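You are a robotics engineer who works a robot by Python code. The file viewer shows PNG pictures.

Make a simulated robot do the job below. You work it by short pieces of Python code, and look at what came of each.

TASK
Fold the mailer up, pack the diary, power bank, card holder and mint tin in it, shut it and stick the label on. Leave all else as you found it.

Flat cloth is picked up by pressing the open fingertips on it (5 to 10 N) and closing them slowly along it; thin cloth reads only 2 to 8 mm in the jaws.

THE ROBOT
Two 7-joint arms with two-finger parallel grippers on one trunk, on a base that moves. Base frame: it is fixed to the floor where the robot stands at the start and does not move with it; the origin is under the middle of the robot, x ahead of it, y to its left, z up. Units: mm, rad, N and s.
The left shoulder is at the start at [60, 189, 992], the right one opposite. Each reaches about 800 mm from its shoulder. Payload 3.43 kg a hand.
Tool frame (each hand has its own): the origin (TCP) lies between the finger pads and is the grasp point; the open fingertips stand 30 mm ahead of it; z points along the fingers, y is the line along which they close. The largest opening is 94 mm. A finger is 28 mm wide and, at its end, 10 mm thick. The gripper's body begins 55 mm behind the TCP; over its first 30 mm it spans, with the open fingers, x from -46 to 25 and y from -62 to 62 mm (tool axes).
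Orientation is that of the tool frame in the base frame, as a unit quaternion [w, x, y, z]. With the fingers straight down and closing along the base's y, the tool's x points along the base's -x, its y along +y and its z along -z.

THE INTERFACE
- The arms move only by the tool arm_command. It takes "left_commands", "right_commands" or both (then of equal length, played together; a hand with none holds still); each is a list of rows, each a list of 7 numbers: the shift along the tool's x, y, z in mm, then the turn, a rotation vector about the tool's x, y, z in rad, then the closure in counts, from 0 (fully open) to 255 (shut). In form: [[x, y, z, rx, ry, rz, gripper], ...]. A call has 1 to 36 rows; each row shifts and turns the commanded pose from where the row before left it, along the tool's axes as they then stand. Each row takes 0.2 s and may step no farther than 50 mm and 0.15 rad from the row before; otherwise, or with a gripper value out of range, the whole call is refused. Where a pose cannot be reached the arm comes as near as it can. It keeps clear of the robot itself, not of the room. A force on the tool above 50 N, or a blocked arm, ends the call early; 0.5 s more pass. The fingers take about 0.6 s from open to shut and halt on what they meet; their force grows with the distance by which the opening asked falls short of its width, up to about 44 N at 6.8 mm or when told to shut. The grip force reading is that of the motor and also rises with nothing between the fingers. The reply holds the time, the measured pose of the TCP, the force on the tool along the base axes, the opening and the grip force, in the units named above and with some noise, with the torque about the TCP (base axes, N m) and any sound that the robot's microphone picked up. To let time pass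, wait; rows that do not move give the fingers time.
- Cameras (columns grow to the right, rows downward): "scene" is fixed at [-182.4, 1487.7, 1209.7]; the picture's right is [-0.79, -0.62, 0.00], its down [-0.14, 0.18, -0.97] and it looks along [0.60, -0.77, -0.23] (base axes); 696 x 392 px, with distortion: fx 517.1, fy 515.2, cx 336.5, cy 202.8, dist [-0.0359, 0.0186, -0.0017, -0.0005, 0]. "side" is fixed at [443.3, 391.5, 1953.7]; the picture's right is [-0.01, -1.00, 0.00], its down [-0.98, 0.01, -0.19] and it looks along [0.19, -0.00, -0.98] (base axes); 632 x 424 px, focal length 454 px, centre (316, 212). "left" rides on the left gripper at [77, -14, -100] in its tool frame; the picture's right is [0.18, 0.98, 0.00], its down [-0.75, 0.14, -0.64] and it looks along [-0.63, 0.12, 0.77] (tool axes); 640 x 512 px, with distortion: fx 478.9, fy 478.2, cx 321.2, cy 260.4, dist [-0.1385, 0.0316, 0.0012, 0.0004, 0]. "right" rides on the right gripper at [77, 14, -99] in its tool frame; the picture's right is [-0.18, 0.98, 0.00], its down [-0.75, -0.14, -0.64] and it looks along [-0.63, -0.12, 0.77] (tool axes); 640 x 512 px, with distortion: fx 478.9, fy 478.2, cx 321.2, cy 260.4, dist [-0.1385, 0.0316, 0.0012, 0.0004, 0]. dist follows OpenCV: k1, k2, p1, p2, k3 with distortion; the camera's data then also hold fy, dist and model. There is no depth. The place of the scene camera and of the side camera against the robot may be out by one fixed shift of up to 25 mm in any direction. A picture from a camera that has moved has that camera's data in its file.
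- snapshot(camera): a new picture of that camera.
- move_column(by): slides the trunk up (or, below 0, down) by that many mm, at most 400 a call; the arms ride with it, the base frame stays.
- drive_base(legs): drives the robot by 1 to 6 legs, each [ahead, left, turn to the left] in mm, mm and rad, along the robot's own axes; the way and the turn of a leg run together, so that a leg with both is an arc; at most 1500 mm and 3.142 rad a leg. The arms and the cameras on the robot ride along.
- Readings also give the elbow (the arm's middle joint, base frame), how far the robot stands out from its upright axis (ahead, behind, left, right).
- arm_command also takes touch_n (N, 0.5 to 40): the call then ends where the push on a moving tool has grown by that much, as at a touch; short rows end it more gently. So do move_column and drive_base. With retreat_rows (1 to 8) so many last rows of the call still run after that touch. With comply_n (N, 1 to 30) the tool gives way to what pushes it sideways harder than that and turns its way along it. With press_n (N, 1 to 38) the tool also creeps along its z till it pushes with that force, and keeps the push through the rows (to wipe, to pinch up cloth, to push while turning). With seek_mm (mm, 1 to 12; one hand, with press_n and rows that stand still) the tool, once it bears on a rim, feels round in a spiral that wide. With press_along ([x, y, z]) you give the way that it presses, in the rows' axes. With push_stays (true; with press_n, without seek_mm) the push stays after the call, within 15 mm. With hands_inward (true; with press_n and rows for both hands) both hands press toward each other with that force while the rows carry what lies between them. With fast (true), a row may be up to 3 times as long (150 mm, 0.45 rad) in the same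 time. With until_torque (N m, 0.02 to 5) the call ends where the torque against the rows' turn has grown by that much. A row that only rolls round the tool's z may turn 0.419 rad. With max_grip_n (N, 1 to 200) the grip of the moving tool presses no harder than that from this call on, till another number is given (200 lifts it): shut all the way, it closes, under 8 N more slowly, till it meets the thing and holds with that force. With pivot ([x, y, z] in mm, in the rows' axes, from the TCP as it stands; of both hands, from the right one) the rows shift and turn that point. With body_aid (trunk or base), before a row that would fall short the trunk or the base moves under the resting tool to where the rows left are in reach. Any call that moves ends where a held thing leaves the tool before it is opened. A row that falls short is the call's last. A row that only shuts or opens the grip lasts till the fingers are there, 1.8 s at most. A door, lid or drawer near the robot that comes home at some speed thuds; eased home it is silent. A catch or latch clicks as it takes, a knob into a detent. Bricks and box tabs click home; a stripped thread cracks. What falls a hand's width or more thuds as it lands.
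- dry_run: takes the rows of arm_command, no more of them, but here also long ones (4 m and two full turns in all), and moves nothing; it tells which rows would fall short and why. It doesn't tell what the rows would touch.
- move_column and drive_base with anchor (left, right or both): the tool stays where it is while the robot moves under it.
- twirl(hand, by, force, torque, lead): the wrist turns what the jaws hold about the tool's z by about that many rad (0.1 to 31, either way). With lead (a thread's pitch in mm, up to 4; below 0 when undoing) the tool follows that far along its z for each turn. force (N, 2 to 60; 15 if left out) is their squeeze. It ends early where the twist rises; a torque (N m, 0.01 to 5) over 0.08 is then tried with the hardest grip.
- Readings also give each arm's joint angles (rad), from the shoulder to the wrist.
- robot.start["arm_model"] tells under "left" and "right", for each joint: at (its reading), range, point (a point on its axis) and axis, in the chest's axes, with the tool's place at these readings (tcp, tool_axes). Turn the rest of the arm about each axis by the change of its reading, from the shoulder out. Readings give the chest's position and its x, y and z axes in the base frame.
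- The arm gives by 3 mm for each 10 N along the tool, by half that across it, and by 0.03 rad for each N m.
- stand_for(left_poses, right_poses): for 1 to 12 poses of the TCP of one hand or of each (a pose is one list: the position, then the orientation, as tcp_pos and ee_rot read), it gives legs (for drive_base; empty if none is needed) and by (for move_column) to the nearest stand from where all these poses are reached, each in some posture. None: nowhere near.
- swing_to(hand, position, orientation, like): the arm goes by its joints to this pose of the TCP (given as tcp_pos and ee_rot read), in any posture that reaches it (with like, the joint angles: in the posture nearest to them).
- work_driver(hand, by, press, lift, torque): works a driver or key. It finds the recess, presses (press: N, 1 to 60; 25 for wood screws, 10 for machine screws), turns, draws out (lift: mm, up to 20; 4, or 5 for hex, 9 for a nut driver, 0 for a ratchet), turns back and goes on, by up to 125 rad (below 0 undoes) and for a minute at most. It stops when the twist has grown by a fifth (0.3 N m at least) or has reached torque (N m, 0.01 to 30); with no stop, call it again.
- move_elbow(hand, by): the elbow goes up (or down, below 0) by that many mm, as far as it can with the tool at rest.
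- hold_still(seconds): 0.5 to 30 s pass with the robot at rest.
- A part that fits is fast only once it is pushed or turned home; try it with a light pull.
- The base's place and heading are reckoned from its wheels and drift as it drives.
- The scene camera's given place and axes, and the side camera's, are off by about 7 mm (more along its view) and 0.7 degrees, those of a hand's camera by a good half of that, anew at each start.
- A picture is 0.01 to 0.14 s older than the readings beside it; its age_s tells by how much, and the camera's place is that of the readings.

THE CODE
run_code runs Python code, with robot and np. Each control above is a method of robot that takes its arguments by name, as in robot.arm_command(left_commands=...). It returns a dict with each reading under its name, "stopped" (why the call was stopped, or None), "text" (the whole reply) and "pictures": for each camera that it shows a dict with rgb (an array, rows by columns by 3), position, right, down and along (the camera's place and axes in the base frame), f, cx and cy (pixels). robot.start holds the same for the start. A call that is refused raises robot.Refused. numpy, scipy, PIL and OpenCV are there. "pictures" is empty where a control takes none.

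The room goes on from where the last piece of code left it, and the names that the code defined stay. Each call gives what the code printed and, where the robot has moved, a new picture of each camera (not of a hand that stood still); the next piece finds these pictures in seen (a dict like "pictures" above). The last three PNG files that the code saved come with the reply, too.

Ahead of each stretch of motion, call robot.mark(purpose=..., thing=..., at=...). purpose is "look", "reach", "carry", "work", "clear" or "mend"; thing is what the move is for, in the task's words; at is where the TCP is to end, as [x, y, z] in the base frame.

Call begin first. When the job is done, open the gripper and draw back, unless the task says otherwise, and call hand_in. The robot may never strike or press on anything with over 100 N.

Request:
begin()

```text
The code runs in /workdir/runs/start0.
time: 0.0
left_tcp_pos: [467.9, 107.7, 927.1]
left_ee_rot: [0.0, -0.001, 1.0, 0.0]
left_force: [0.0, 0.8, -0.5]
left_wrist_torque: [0.03, -0.01, 0.0]
left_gripper_width: 94.1
left_grip_force: 0.0
left_joint angles: [-0.197, 0.459, 0.016, 1.707, 0.0, 0.96, 0.197]
left_elbow: [229.4, 152.4, 1260.9]
right_tcp_pos: [311.2, -159.3, 959.4]
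right_ee_rot: [-0.002, 0.0, 1.0, 0.0]
right_force: [-0.6, 0.5, 0.0]
right_wrist_torque: [-0.04, 0.01, 0.06]
right_gripper_width: 94.0
right_grip_force: 0.1
right_joint angles: [-0.117, -0.157, 0.215, 2.183, 0.0, 0.901, 0.117]
right_elbow: [78.5, -185.3, 1305.6]
trunk travel left (down, up): [-564.0, 426.0]
robot x, y, heading: [3.3, 2.5, -0.002]
stands out: [515.0, 230.0, 266.0, 262.0]
chest position: [1.3, 0.5, 991.9]
chest axes: [[1.0, 0.0, -0.0011], [0.0, 1.0, 0.0002], [0.0011, -0.0002, 1.0]]
at 0 s; pictures: scene, right, left, side
```

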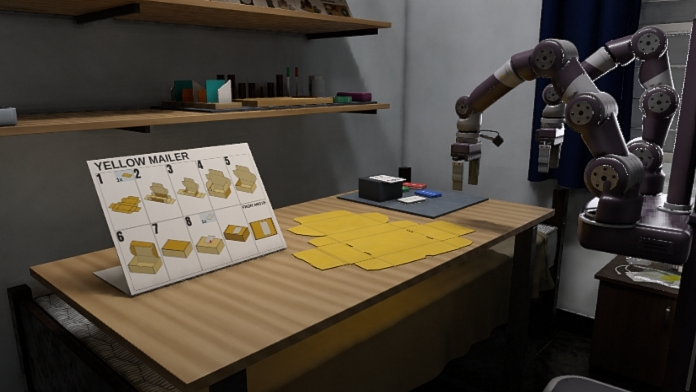

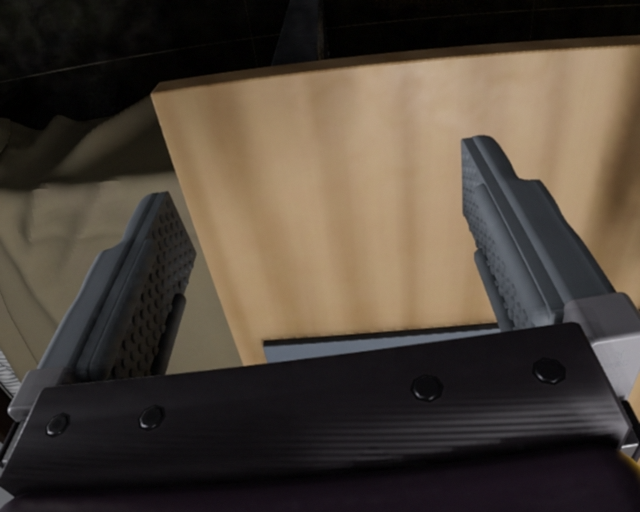

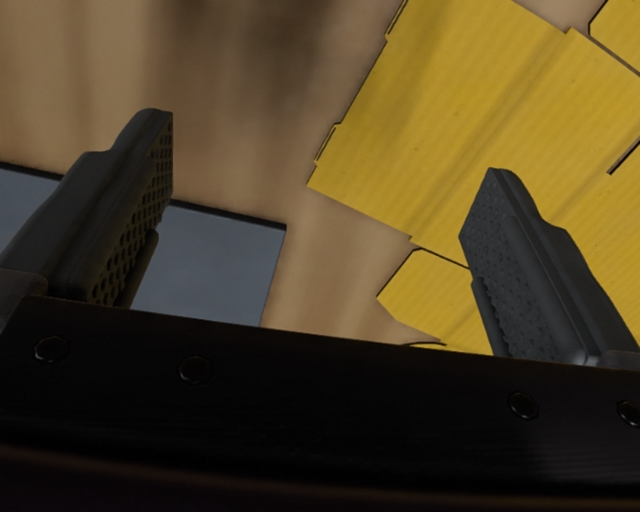

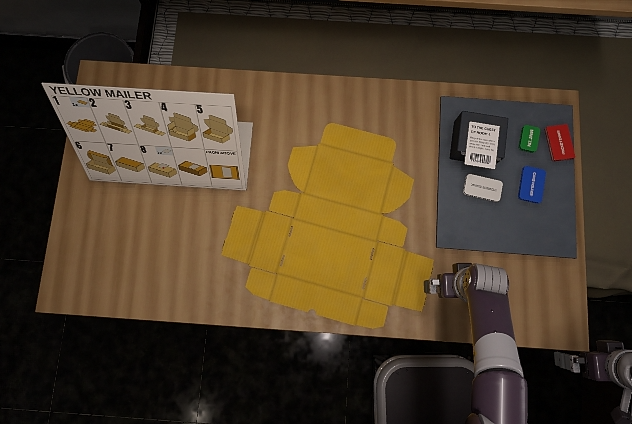

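```python
from PIL import Image
import cv2, os
print(robot.start.keys())
P=robot.start['pictures']
for k,v in P.items():
    print(k,{a:(b if a!='rgb' else b.shape) for a,b in v.items()})
print(robot.start['arm_model'])
def crop(img,x0,y0,x1,y1,s,name):
    im=Image.fromarray(img[y0:y1,x0:x1]).resize(((x1-x0)*s,(y1-y0)*s),Image.LANCZOS); im.save(name)
crop(P['scene']['rgb'],80,135,300,300,6,'a.png')
crop(P['side']['rgb'],35,75,260,200,6,'b.png')
crop(P['side']['rgb'],210,85,590,340,4,'c.png')
```

```text
dict_keys(['stopped', 'text', 'time', 'left_tcp_pos', 'left_ee_rot', 'left_force', 'left_wrist_torque', 'left_gripper_width', 'left_grip_force', 'left_joint angles', 'left_elbow', 'right_tcp_pos', 'right_ee_rot', 'right_force', 'right_wrist_torque', 'right_gripper_width', 'right_grip_force', 'right_joint angles', 'right_elbow', 'trunk travel left (down, up)', 'robot x, y, heading', 'stands out', 'chest position', 'chest axes', 'pictures', 'arm_model'])
scene {'position': array([-182.4, 1487.7, 1209.7]), 'right': array([-0.7854, -0.619 ,  0.    ]), 'down': array([-0.1397,  0.1773, -0.9742]), 'along': array([ 0.603 , -0.7651, -0.2257]), 'f': 517.1, 'cx': 336.5, 'cy': 202.8, 'fy': 515.2, 'dist': array([-0.0359,  0.0186, -0.0017, -0.0005,  0.    ]), 'model': 'radial', 'age_s': 0.11, 'rgb': (392, 696, 3)}
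right {'position': array([ 234.7, -144.9, 1059.1]), 'right': array([0.1828, 0.9831, 0.0015]), 'down': array([ 0.7549, -0.1413,  0.6404]), 'along': array([ 0.6298, -0.116 , -0.768 ]), 'f': 478.9, 'cx': 321.2, 'cy': 260.4, 'fy': 478.2, 'dist': array([-0.1385,  0.0316,  0.0012,  0.0004,  0.    ]), 'model': 'radial', 'age_s': 0.097, 'rgb': (512, 640, 3)}
left {'position': array([ 392.1,   93.3, 1027.2]), 'right': array([-1.826e-01,  9.832e-01, -8.000e-04]), 'down': array([0.7547, 0.1406, 0.6408]), 'along': array([ 0.6301,  0.1164, -0.7677]), 'f': 478.9, 'cx': 321.2, 'cy': 260.4, 'fy': 478.2, 'dist': array([-0.1385,  0.0316,  0.0012,  0.0004,  0.    ]), 'model': 'radial', 'age_s': 0.1, 'rgb': (512, 640, 3)}
side {'position': array([ 443.3,  391.5, 1953.7]), 'right': array([-0.0077, -1.    ,  0.    ]), 'down': array([-0.9817,  0.0076, -0.1903]), 'along': array([ 0.1903, -0.0015, -0.9817]), 'f': 454.2, 'cx': 316.0, 'cy': 212.0, 'age_s': 0.1, 'rgb': (424, 632, 3)}
{'left': {'at': [-0.1967, 0.45902, 0.01536, 1.70693, 0.0, 0.96011, 0.1967], 'range': [[-2.25147, 2.25147], [-0.31416, 2.70526], [-0.45379, 1.65806], [0.03491, 2.56563], [-2.86234, 2.86234], [-2.00713, 0.95993], [-3.00197, 3.00197]], 'point': [[59.0, 189.0, -99.6], [58.9, 189.0, 0.4], [127.7, 175.3, 142.8], [228.9, 155.1, 268.4], [318.0, 137.4, 247.3], [465.9, 107.9, 142.0], [466.0, 107.9, 72.0]], 'axis': [[-0.0011, 0.0002, 1.0], [0.1954, 0.9807, 0.0001], [0.1954, 0.9807, 0.0001], [0.1954, 0.9807, 0.0001], [-0.8042, 0.1602, 0.5723], [0.1955, 0.9807, 0.0001], [-0.0014, 0.0002, 1.0]], 'slides': [False, False, False, False, False, False, False], 'tcp': [466.2, 107.8, -63.0], 'tool_axes': [[-1.0, 0.0, -0.0014], [0.0, 1.0, -0.0002], [0.0014, -0.0002, -1.0]]}, 'right': {'at': [-0.11694, -0.1576, 0.21537, 2.18288, -0.00017, 0.90111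, 0.11694], 'range': [[-2.25147, 2.25147], [-0.31416, 2.70526], [-0.45379, 1.65806], [0.03491, 2.56563], [-2.86234, 2.86234], [-2.00713, 0.95993], [-3.00197, 3.00197]], 'point': [[59.0, -188.7, -99.5], [58.9, -188.7, 0.5], [34.0, -191.5, 157.3], [77.2, -186.4, 313.8], [166.0, -176.0, 287.4], [309.4, -159.2, 173.3], [309.5, -159.2, 103.3]], 'axis': [[0.0011, -0.0002, -1.0], [-0.1167, 0.9932, -0.0003], [-0.1167, 0.9932, -0.0003], [-0.1167, 0.9932, -0.0003], [0.7793, 0.0914, -0.6199], [-0.1167, 0.9932, -0.0004], [0.001, -0.0003, -1.0]], 'slides': [False, False, False, False, False, False, False], 'tcp': [309.6, -159.2, -31.7], 'tool_axes': [[-1.0, -0.0001, -0.001], [-0.0001, 1.0, -0.0003], [0.001, -0.0003, -1.0]]}}
at 0 s; pictures: a.png, b.png, c.png
```

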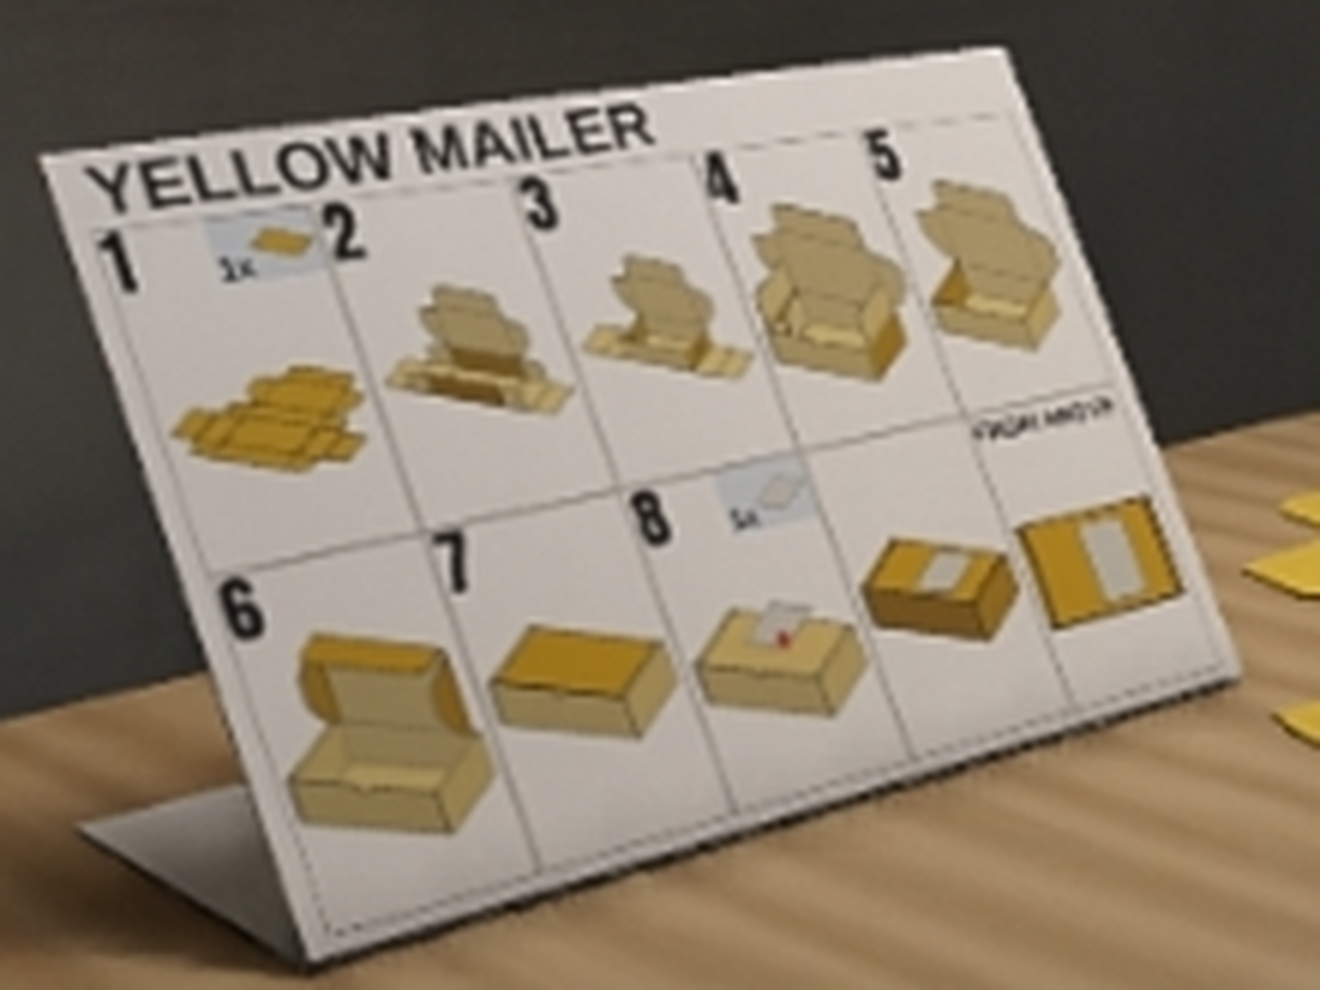

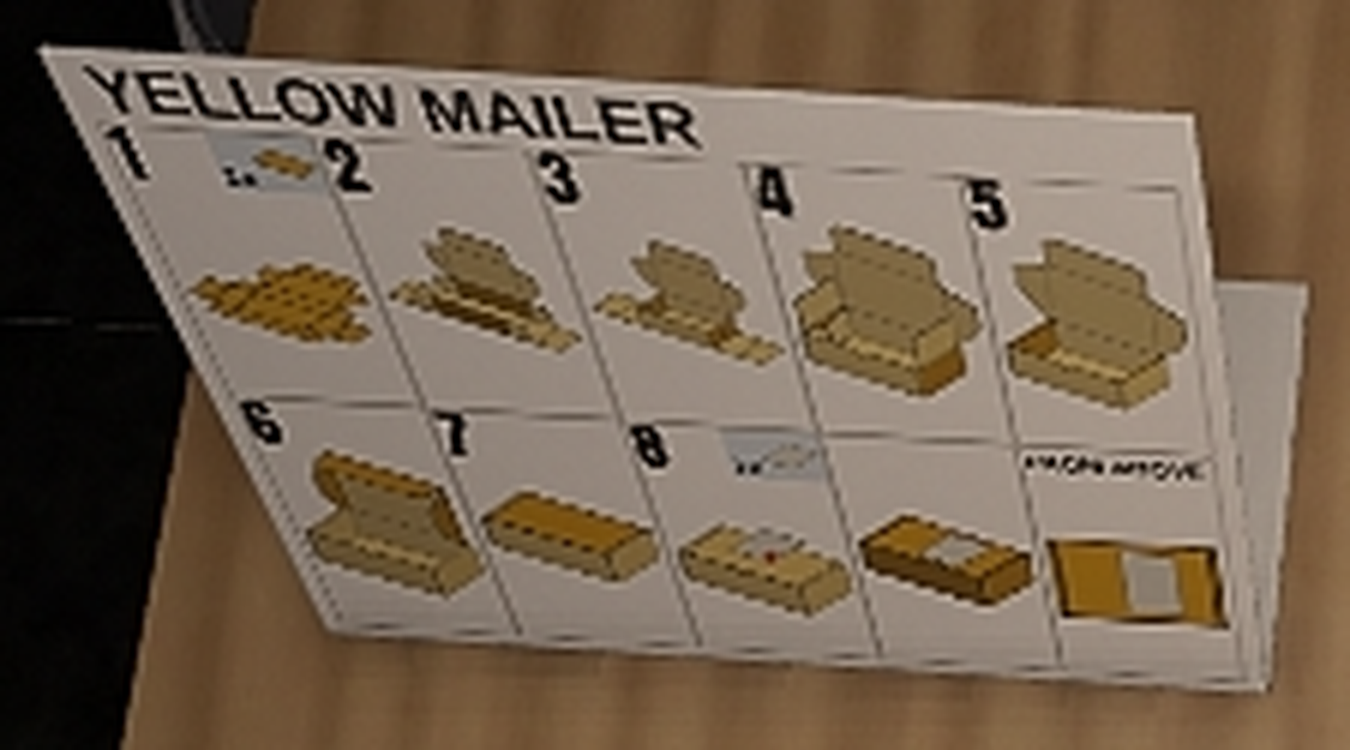

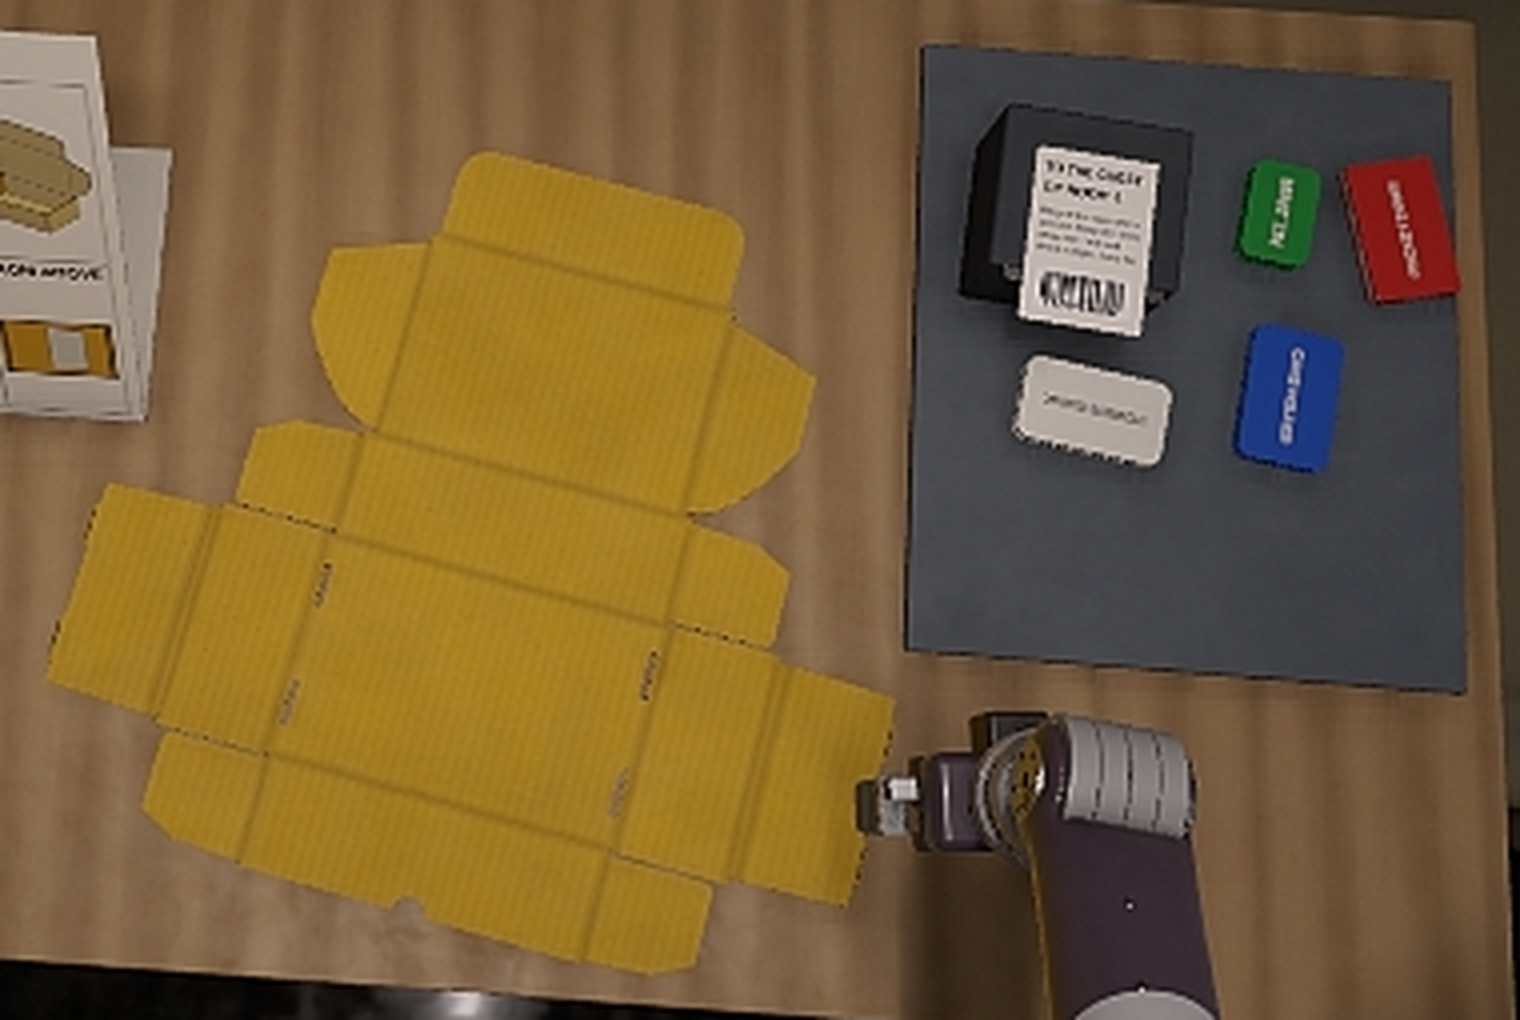

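```python
from scipy.spatial.transform import Rotation as Rot
from scipy.optimize import least_squares
def snap(cam,n=1):
    acc=None
    for i in range(n):
        r=robot.snapshot(camera=cam); p=r['pictures'][cam]
        acc=p['rgb'].astype(float) if acc is None else acc+p['rgb']
    p=dict(p); p['rgb']=np.clip(acc/n+0.5,0,255).astype(np.uint8); return p
def Kd(p):
    K=np.array([[p['f'],0,p['cx']],[0,p.get('fy',p['f']),p['cy']],[0,0,1.]])
    return K,np.array(p.get('dist',np.zeros(5)),float)
def ray(p,u,v):
    K,d=Kd(p)
    xy=cv2.undistortPointsIter(np.array([[[u,v]]],float),K,d,None,None,(cv2.TERM_CRITERIA_COUNT|cv2.TERM_CRITERIA_EPS,50,1e-9))[0,0]
    r=xy[0]*np.array(p['right'])+xy[1]*np.array(p['down'])+np.array(p['along'])
    return np.array(p['position'],float),r/np.linalg.norm(r)
def onz(p,u,v,z):
    o,r=ray(p,u,v); return o+r*(z-o[2])/r[2]
def proj(p,X):
    X=np.atleast_2d(np.array(X,float))-p['position']
    c=np.stack([X@p['right'],X@p['down'],X@p['along']],1)
    K,d=Kd(p)
    uv,_=cv2.projectPoints(c,np.zeros(3),np.zeros(3),K,d)
    return uv[:,0]
def tri(obs):
    A=np.zeros((3,3));b=np.zeros(3)
    for p,u,v in obs:
        o,r=ray(p,u,v);M=np.eye(3)-np.outer(r,r);A+=M;b+=M@o
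    X=np.linalg.solve(A,b)
    return X,[np.round(proj(p,X)[0]-[u,v],1) for p,u,v in obs]
def crop(img,x0,y0,x1,y1,s,name,gain=1.0,grid=0):
    a=np.clip(img[y0:y1,x0:x1].astype(float)*gain,0,255).astype(np.uint8)
    im=np.array(Image.fromarray(a).resize(((x1-x0)*s,(y1-y0)*s),Image.BICUBIC))
    if grid:
        for x in range((x0//grid+1)*grid,x1,grid):
            X=int((x-x0+.5)*s); cv2.line(im,(X,0),(X,10),(255,0,0),1); cv2.putText(im,str(x),(X-12,22),0,0.4,(255,60,60),1)
        for y in range((y0//grid+1)*grid,y1,grid):
            Y=int((y-y0+.5)*s); cv2.line(im,(0,Y),(10,Y),(255,0,0),1); cv2.putText(im,str(y),(12,Y+4),0,0.4,(255,60,60),1)
    Image.fromarray(im).save(name)
S0={c:snap(c,6) for c in ['side','scene','left','right']}
crop(S0['scene']['rgb'],275,160,505,280,6,'a.png',1.3,10)
crop(S0['side']['rgb'],215,115,445,335,6,'b.png',1.2,10)
crop(S0['side']['rgb'],430,90,590,215,8,'c.png',1.5,10)
```

```text
at 0 s; pictures: a.png, b.png, c.png
```

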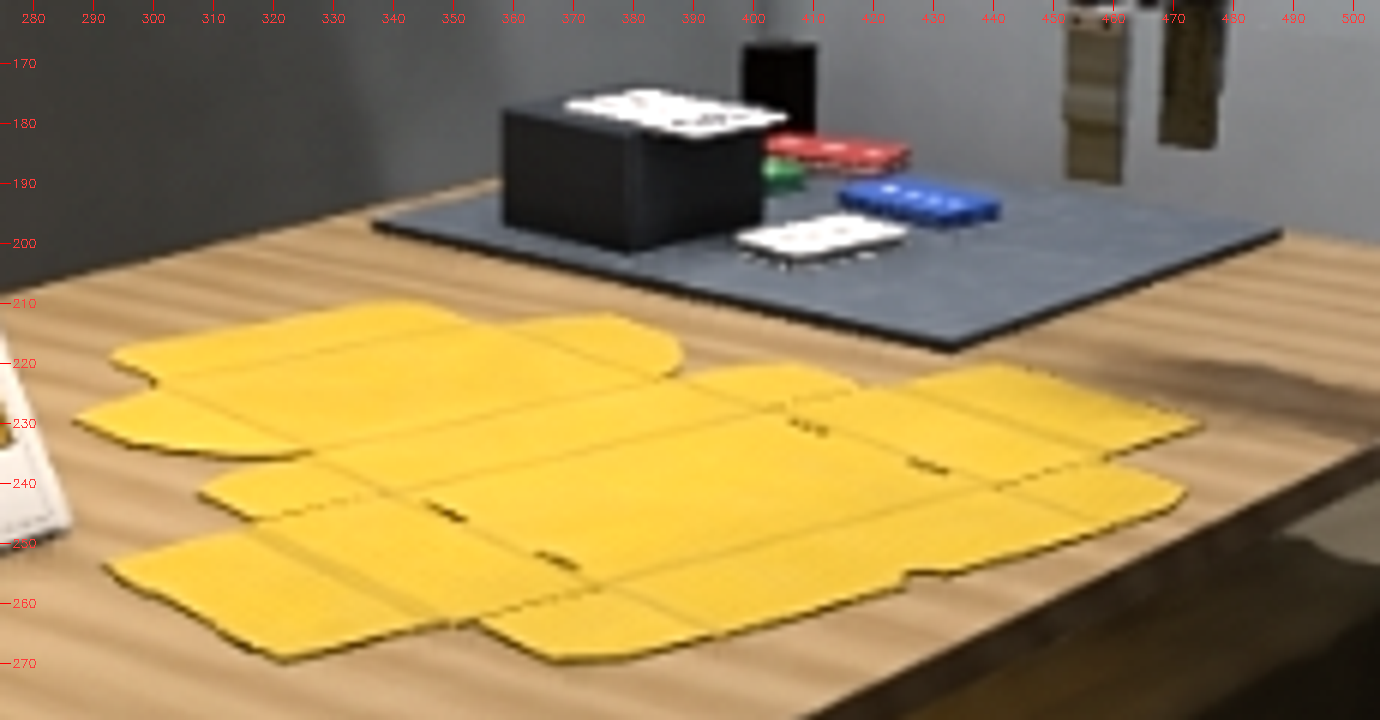

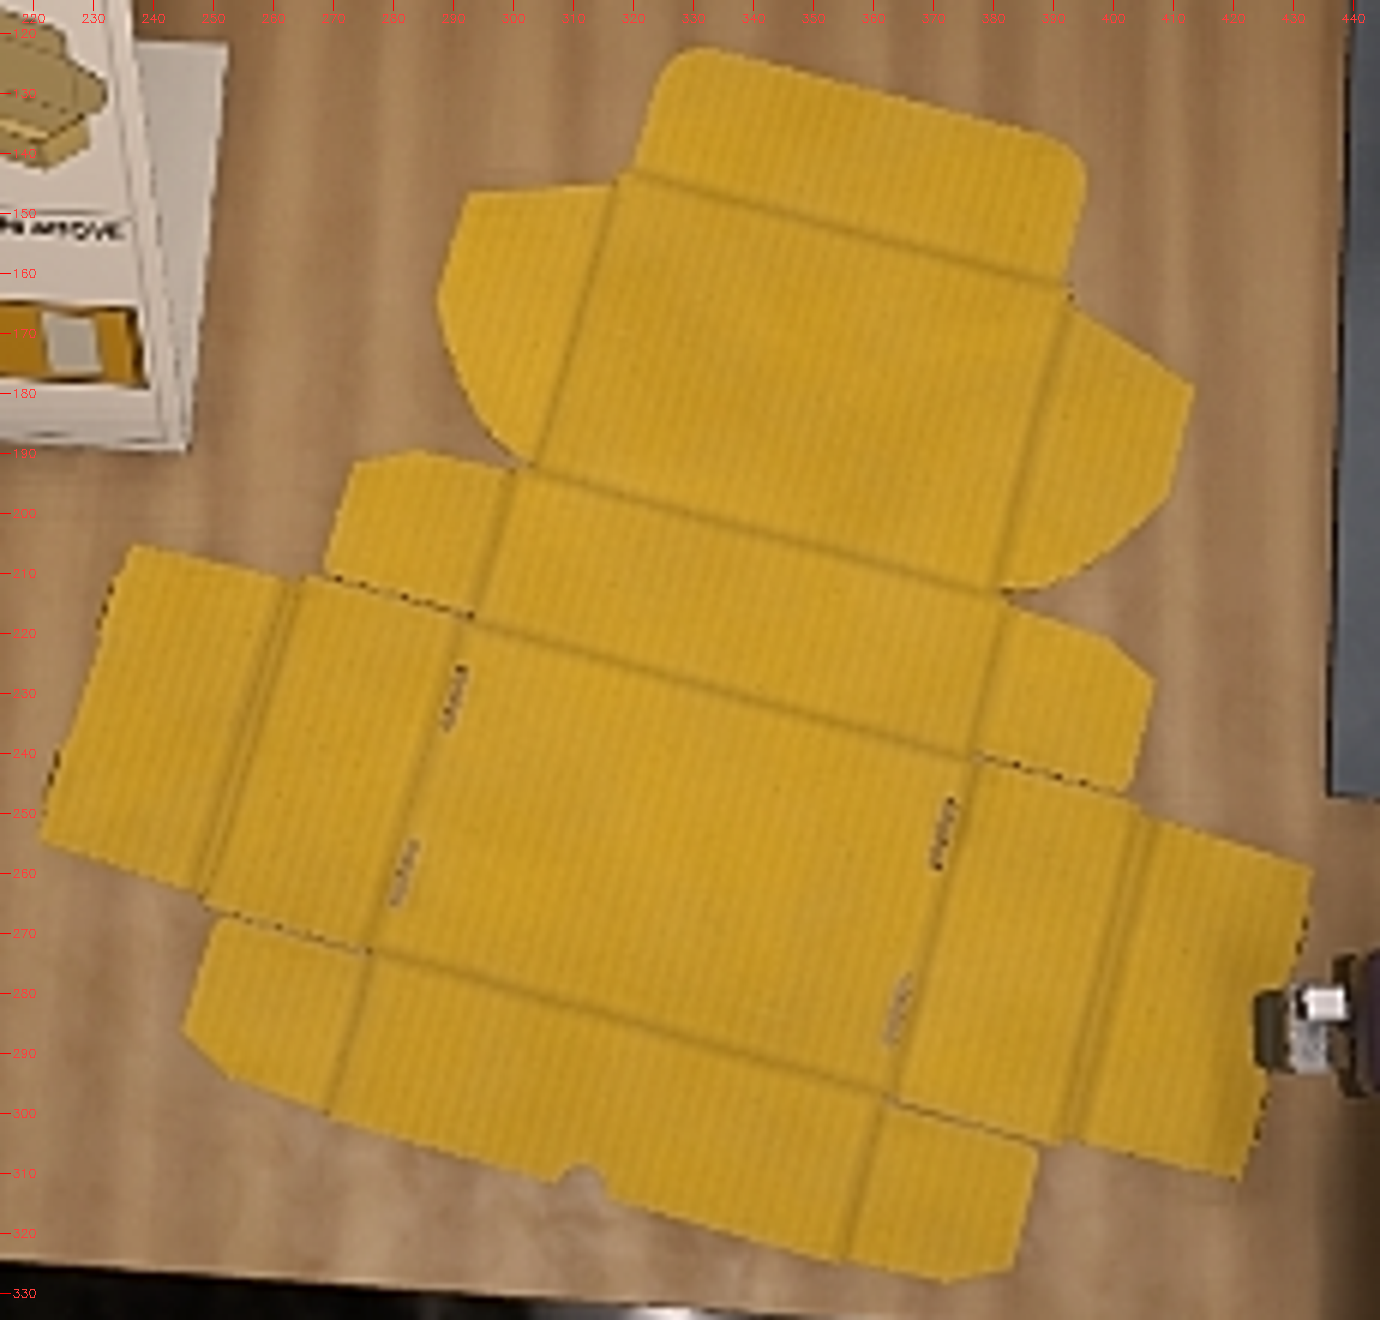

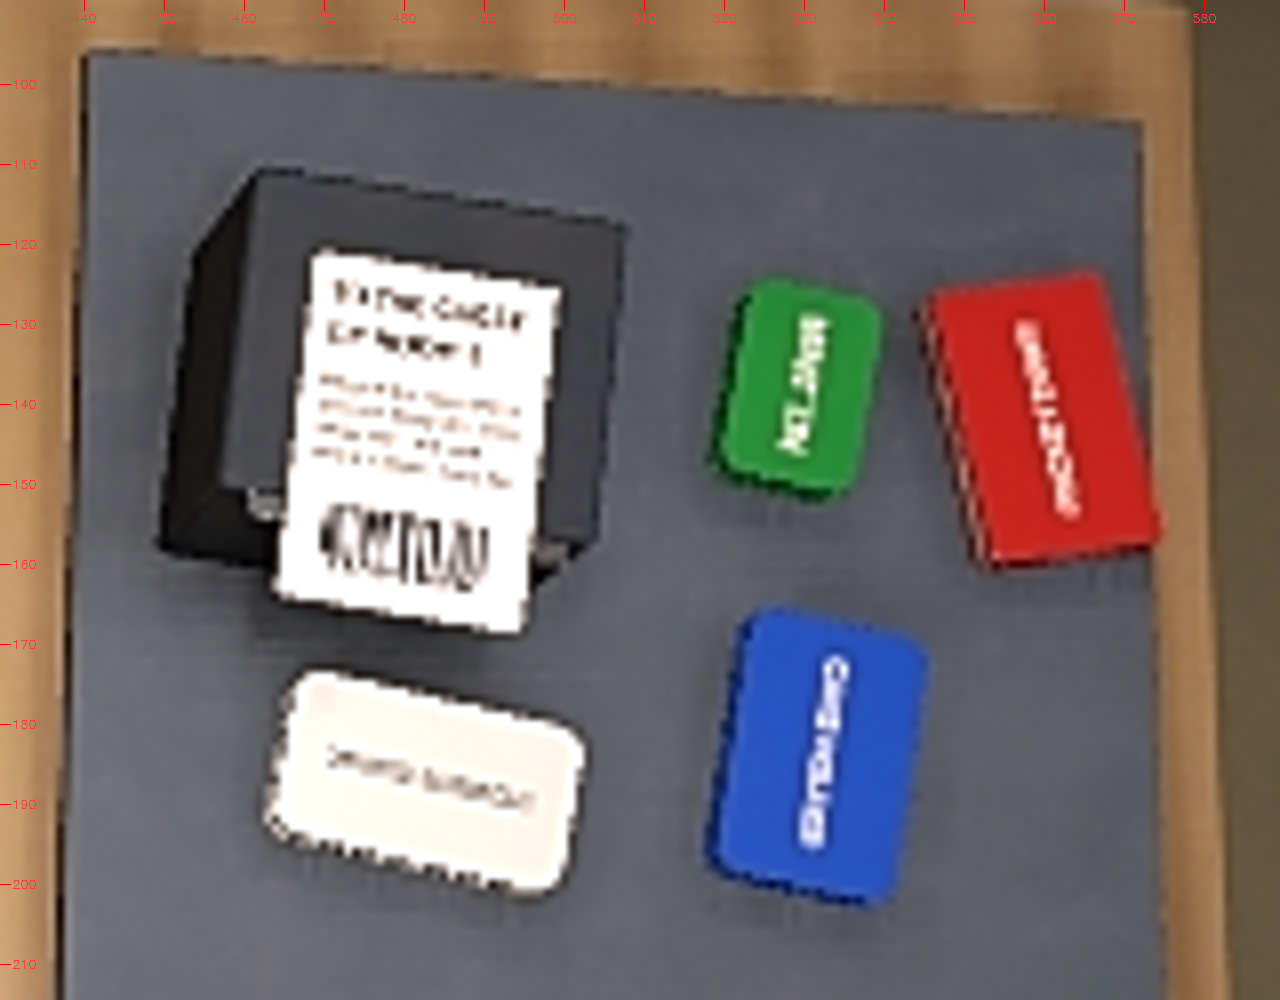

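```python
sd,sc,lf,rt=S0['side'],S0['scene'],S0['left'],S0['right']
pts={'matNL':[(sd,436.8,247.2),(sc,433.5,216.5),(lf,286,230)],
'RinFar':[(sd,433,259.5),(sc,440.5,220),(lf,308,184)],
'RinNear':[(sd,421,311),(sc,475,230)],
'LinFar':[(sd,236.5,205.3),(sc,291.5,253.5)],
'LinNear':[(sd,221,254.5),(sc,322,269.3)],
'matNR':[(sd,577,257),(sc,488,197.5),(rt,263,345)],
'matFL':[(sd,440.5,96.5),(sc,336.5,196.5)],
'tabNR':[(sd,588,350),(sc,554,209),(rt,151,95)],
'baseFL':[(sd,276,273),(sc,374.5,257)],
'baseBR':[(sd,377,241),(sc,402,227.5)],
}
for k,o in pts.items():
    X,e=tri(o); print(k,X.round(1),e)
    if len(o)==3:
        print('   sd+sc',tri(o[:2])[0].round(1),' sd+h',tri([o[0],o[2]])[0].round(1),' sc+h',tri(o[1:])[0].round(1))
crop(lf['rgb'],260,0,640,360,3,'a.png',1.6,20)
crop(rt['rgb'],100,40,540,400,3,'b.png',1.0,20)
```

```text
matNL [555.4  90.9 809. ] [array([-1.9,  6.6]), array([-5.2, -1. ]), array([-21.4,   0.5])]
   sd+sc [560.5  76.5 802.3]  sd+h [567.9  93.2 798.7]  sc+h [539.1 100.5 815.3]
RinFar [525.6  99.9 804.4] [array([-1.5,  6.3]), array([-5., -1.]), array([-19.8,   0. ])]
   sd+sc [530.1  87.1 798. ]  sd+h [536.2 102.4 795.8]  sc+h [512.  107.6 809.6]
RinNear [401.7 123.9 796. ] [array([2.8, 5.3]), array([-5. ,  0.2])]
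LinFar [680.  591.  793.8] [array([2.2, 2.8]), array([-3.6, -0.9])]
LinNear [551.2 627.4 791.6] [array([2.4, 3.3]), array([-4.4, -0.9])]
matNR [ 525.7 -259.2  809.3] [array([-2. ,  7.6]), array([-5.5,  0.1]), array([-14.6,   8. ])]
   sd+sc [ 530.1 -277.3  804.4]  sd+h [ 543.9 -262.9  793.4]  sc+h [ 500.5 -239.9  819.6]
matFL [969.9  44.7 808.2] [array([2.6, 3.7]), array([-3.2, -0.7])]
tabNR [ 303.  -267.8  799.5] [array([-1.1,  6.5]), array([-7.8, -0.2]), array([-23.9,  -8. ])]
   sd+sc [ 300.4 -285.1  792.2]  sd+h [ 315.6 -266.8  794.1]  sc+h [ 291.2 -254.6  807.9]
baseFL [501.8 486.4 793.2] [array([2.4, 3.8]), array([-4.6, -0.6])]
baseBR [580.4 228.2 797.3] [array([2.4, 3.9]), array([-4. , -0.3])]
at 0 s; pictures: a.png, b.png
```

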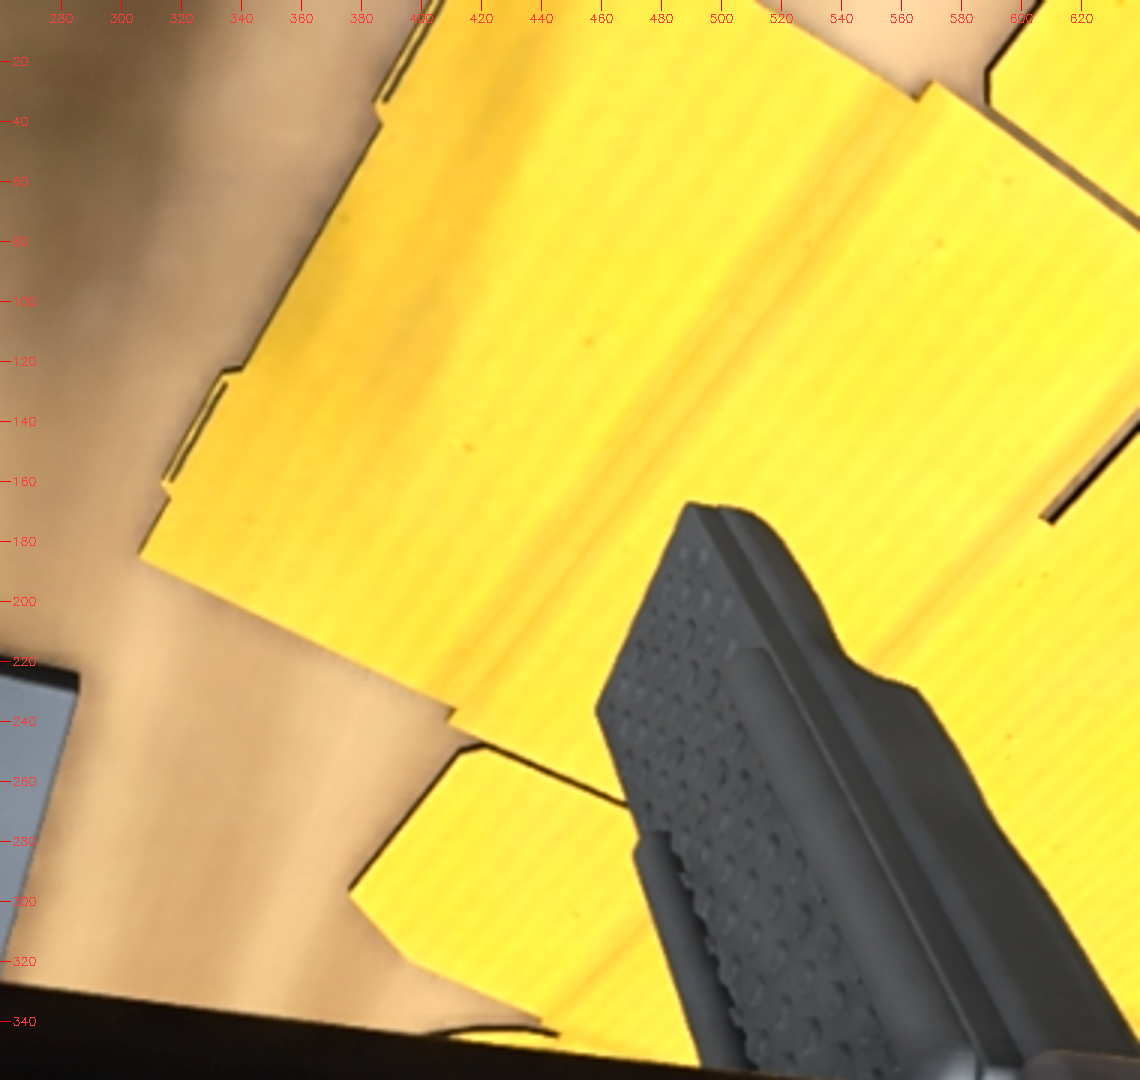

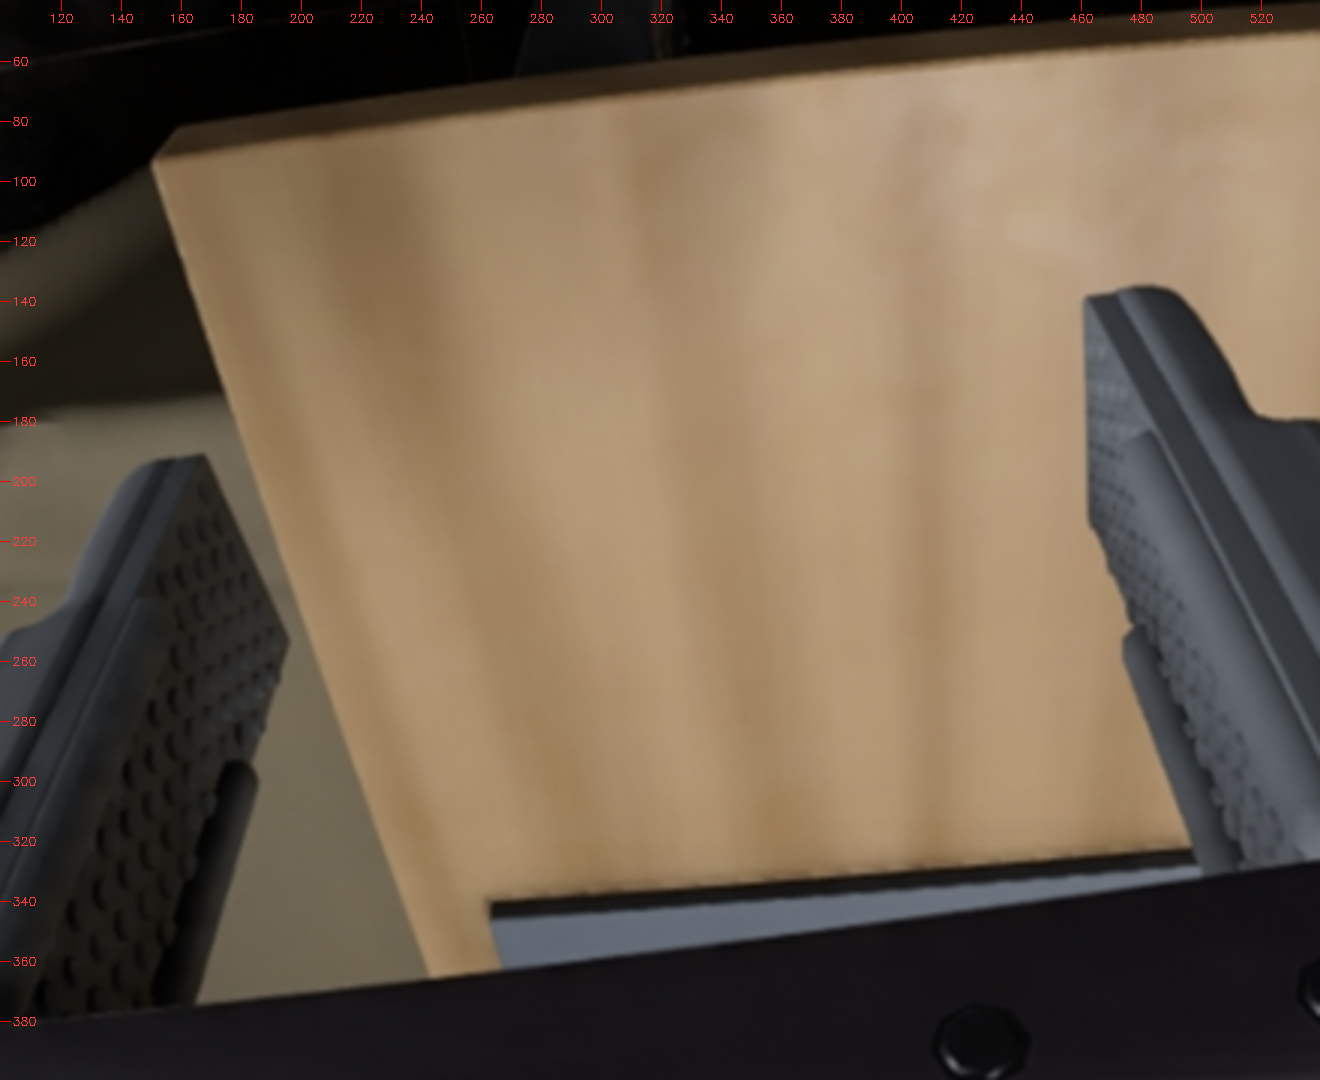

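```python
crop(sc['rgb'],440,60,590,200,8,'a.png',1.8,10)
crop(sc['rgb'],180,180,696,392,3,'b.png',3.5,20)
crop(lf['rgb'],0,90,640,380,2,'c.png',2.5,20)
def Rq(q): return Rot.from_quat([q[1],q[2],q[3],q[0]]).as_matrix()
st=robot.start
for h,p in (('left',lf),('right',rt)):
    R=Rq(st[h+'_ee_rot']);t=np.array(st[h+'_tcp_pos'])
    pts=[t+R@np.array([x,y,30]) for y in(-47,47) for x in (14,-14)]
    print(h,proj(p,pts).round(1).tolist(),'scene',proj(sc,pts).round(1).tolist(),'side',proj(sd,pts).round(1).tolist())
```

```text
left [[171.9, 118.4], [172.1, 198.6], [479.4, 170.0], [449.1, 240.1]] scene [[464.4, 190.3], [455.8, 189.2], [450.4, 195.5], [441.6, 194.3]] side [[460.5, 294.1], [459.6, 281.8], [419.4, 294.6], [418.8, 282.2]]
right [[163.3, 173.0], [193.7, 242.5], [470.6, 120.7], [470.5, 200.5]] scene [[546.0, 173.3], [537.2, 172.5], [536.7, 177.4], [527.6, 176.5]] side [[594.0, 367.0], [592.4, 353.5], [550.4, 367.3], [549.0, 353.8]]
at 0 s; pictures: a.png, b.png, c.png
```

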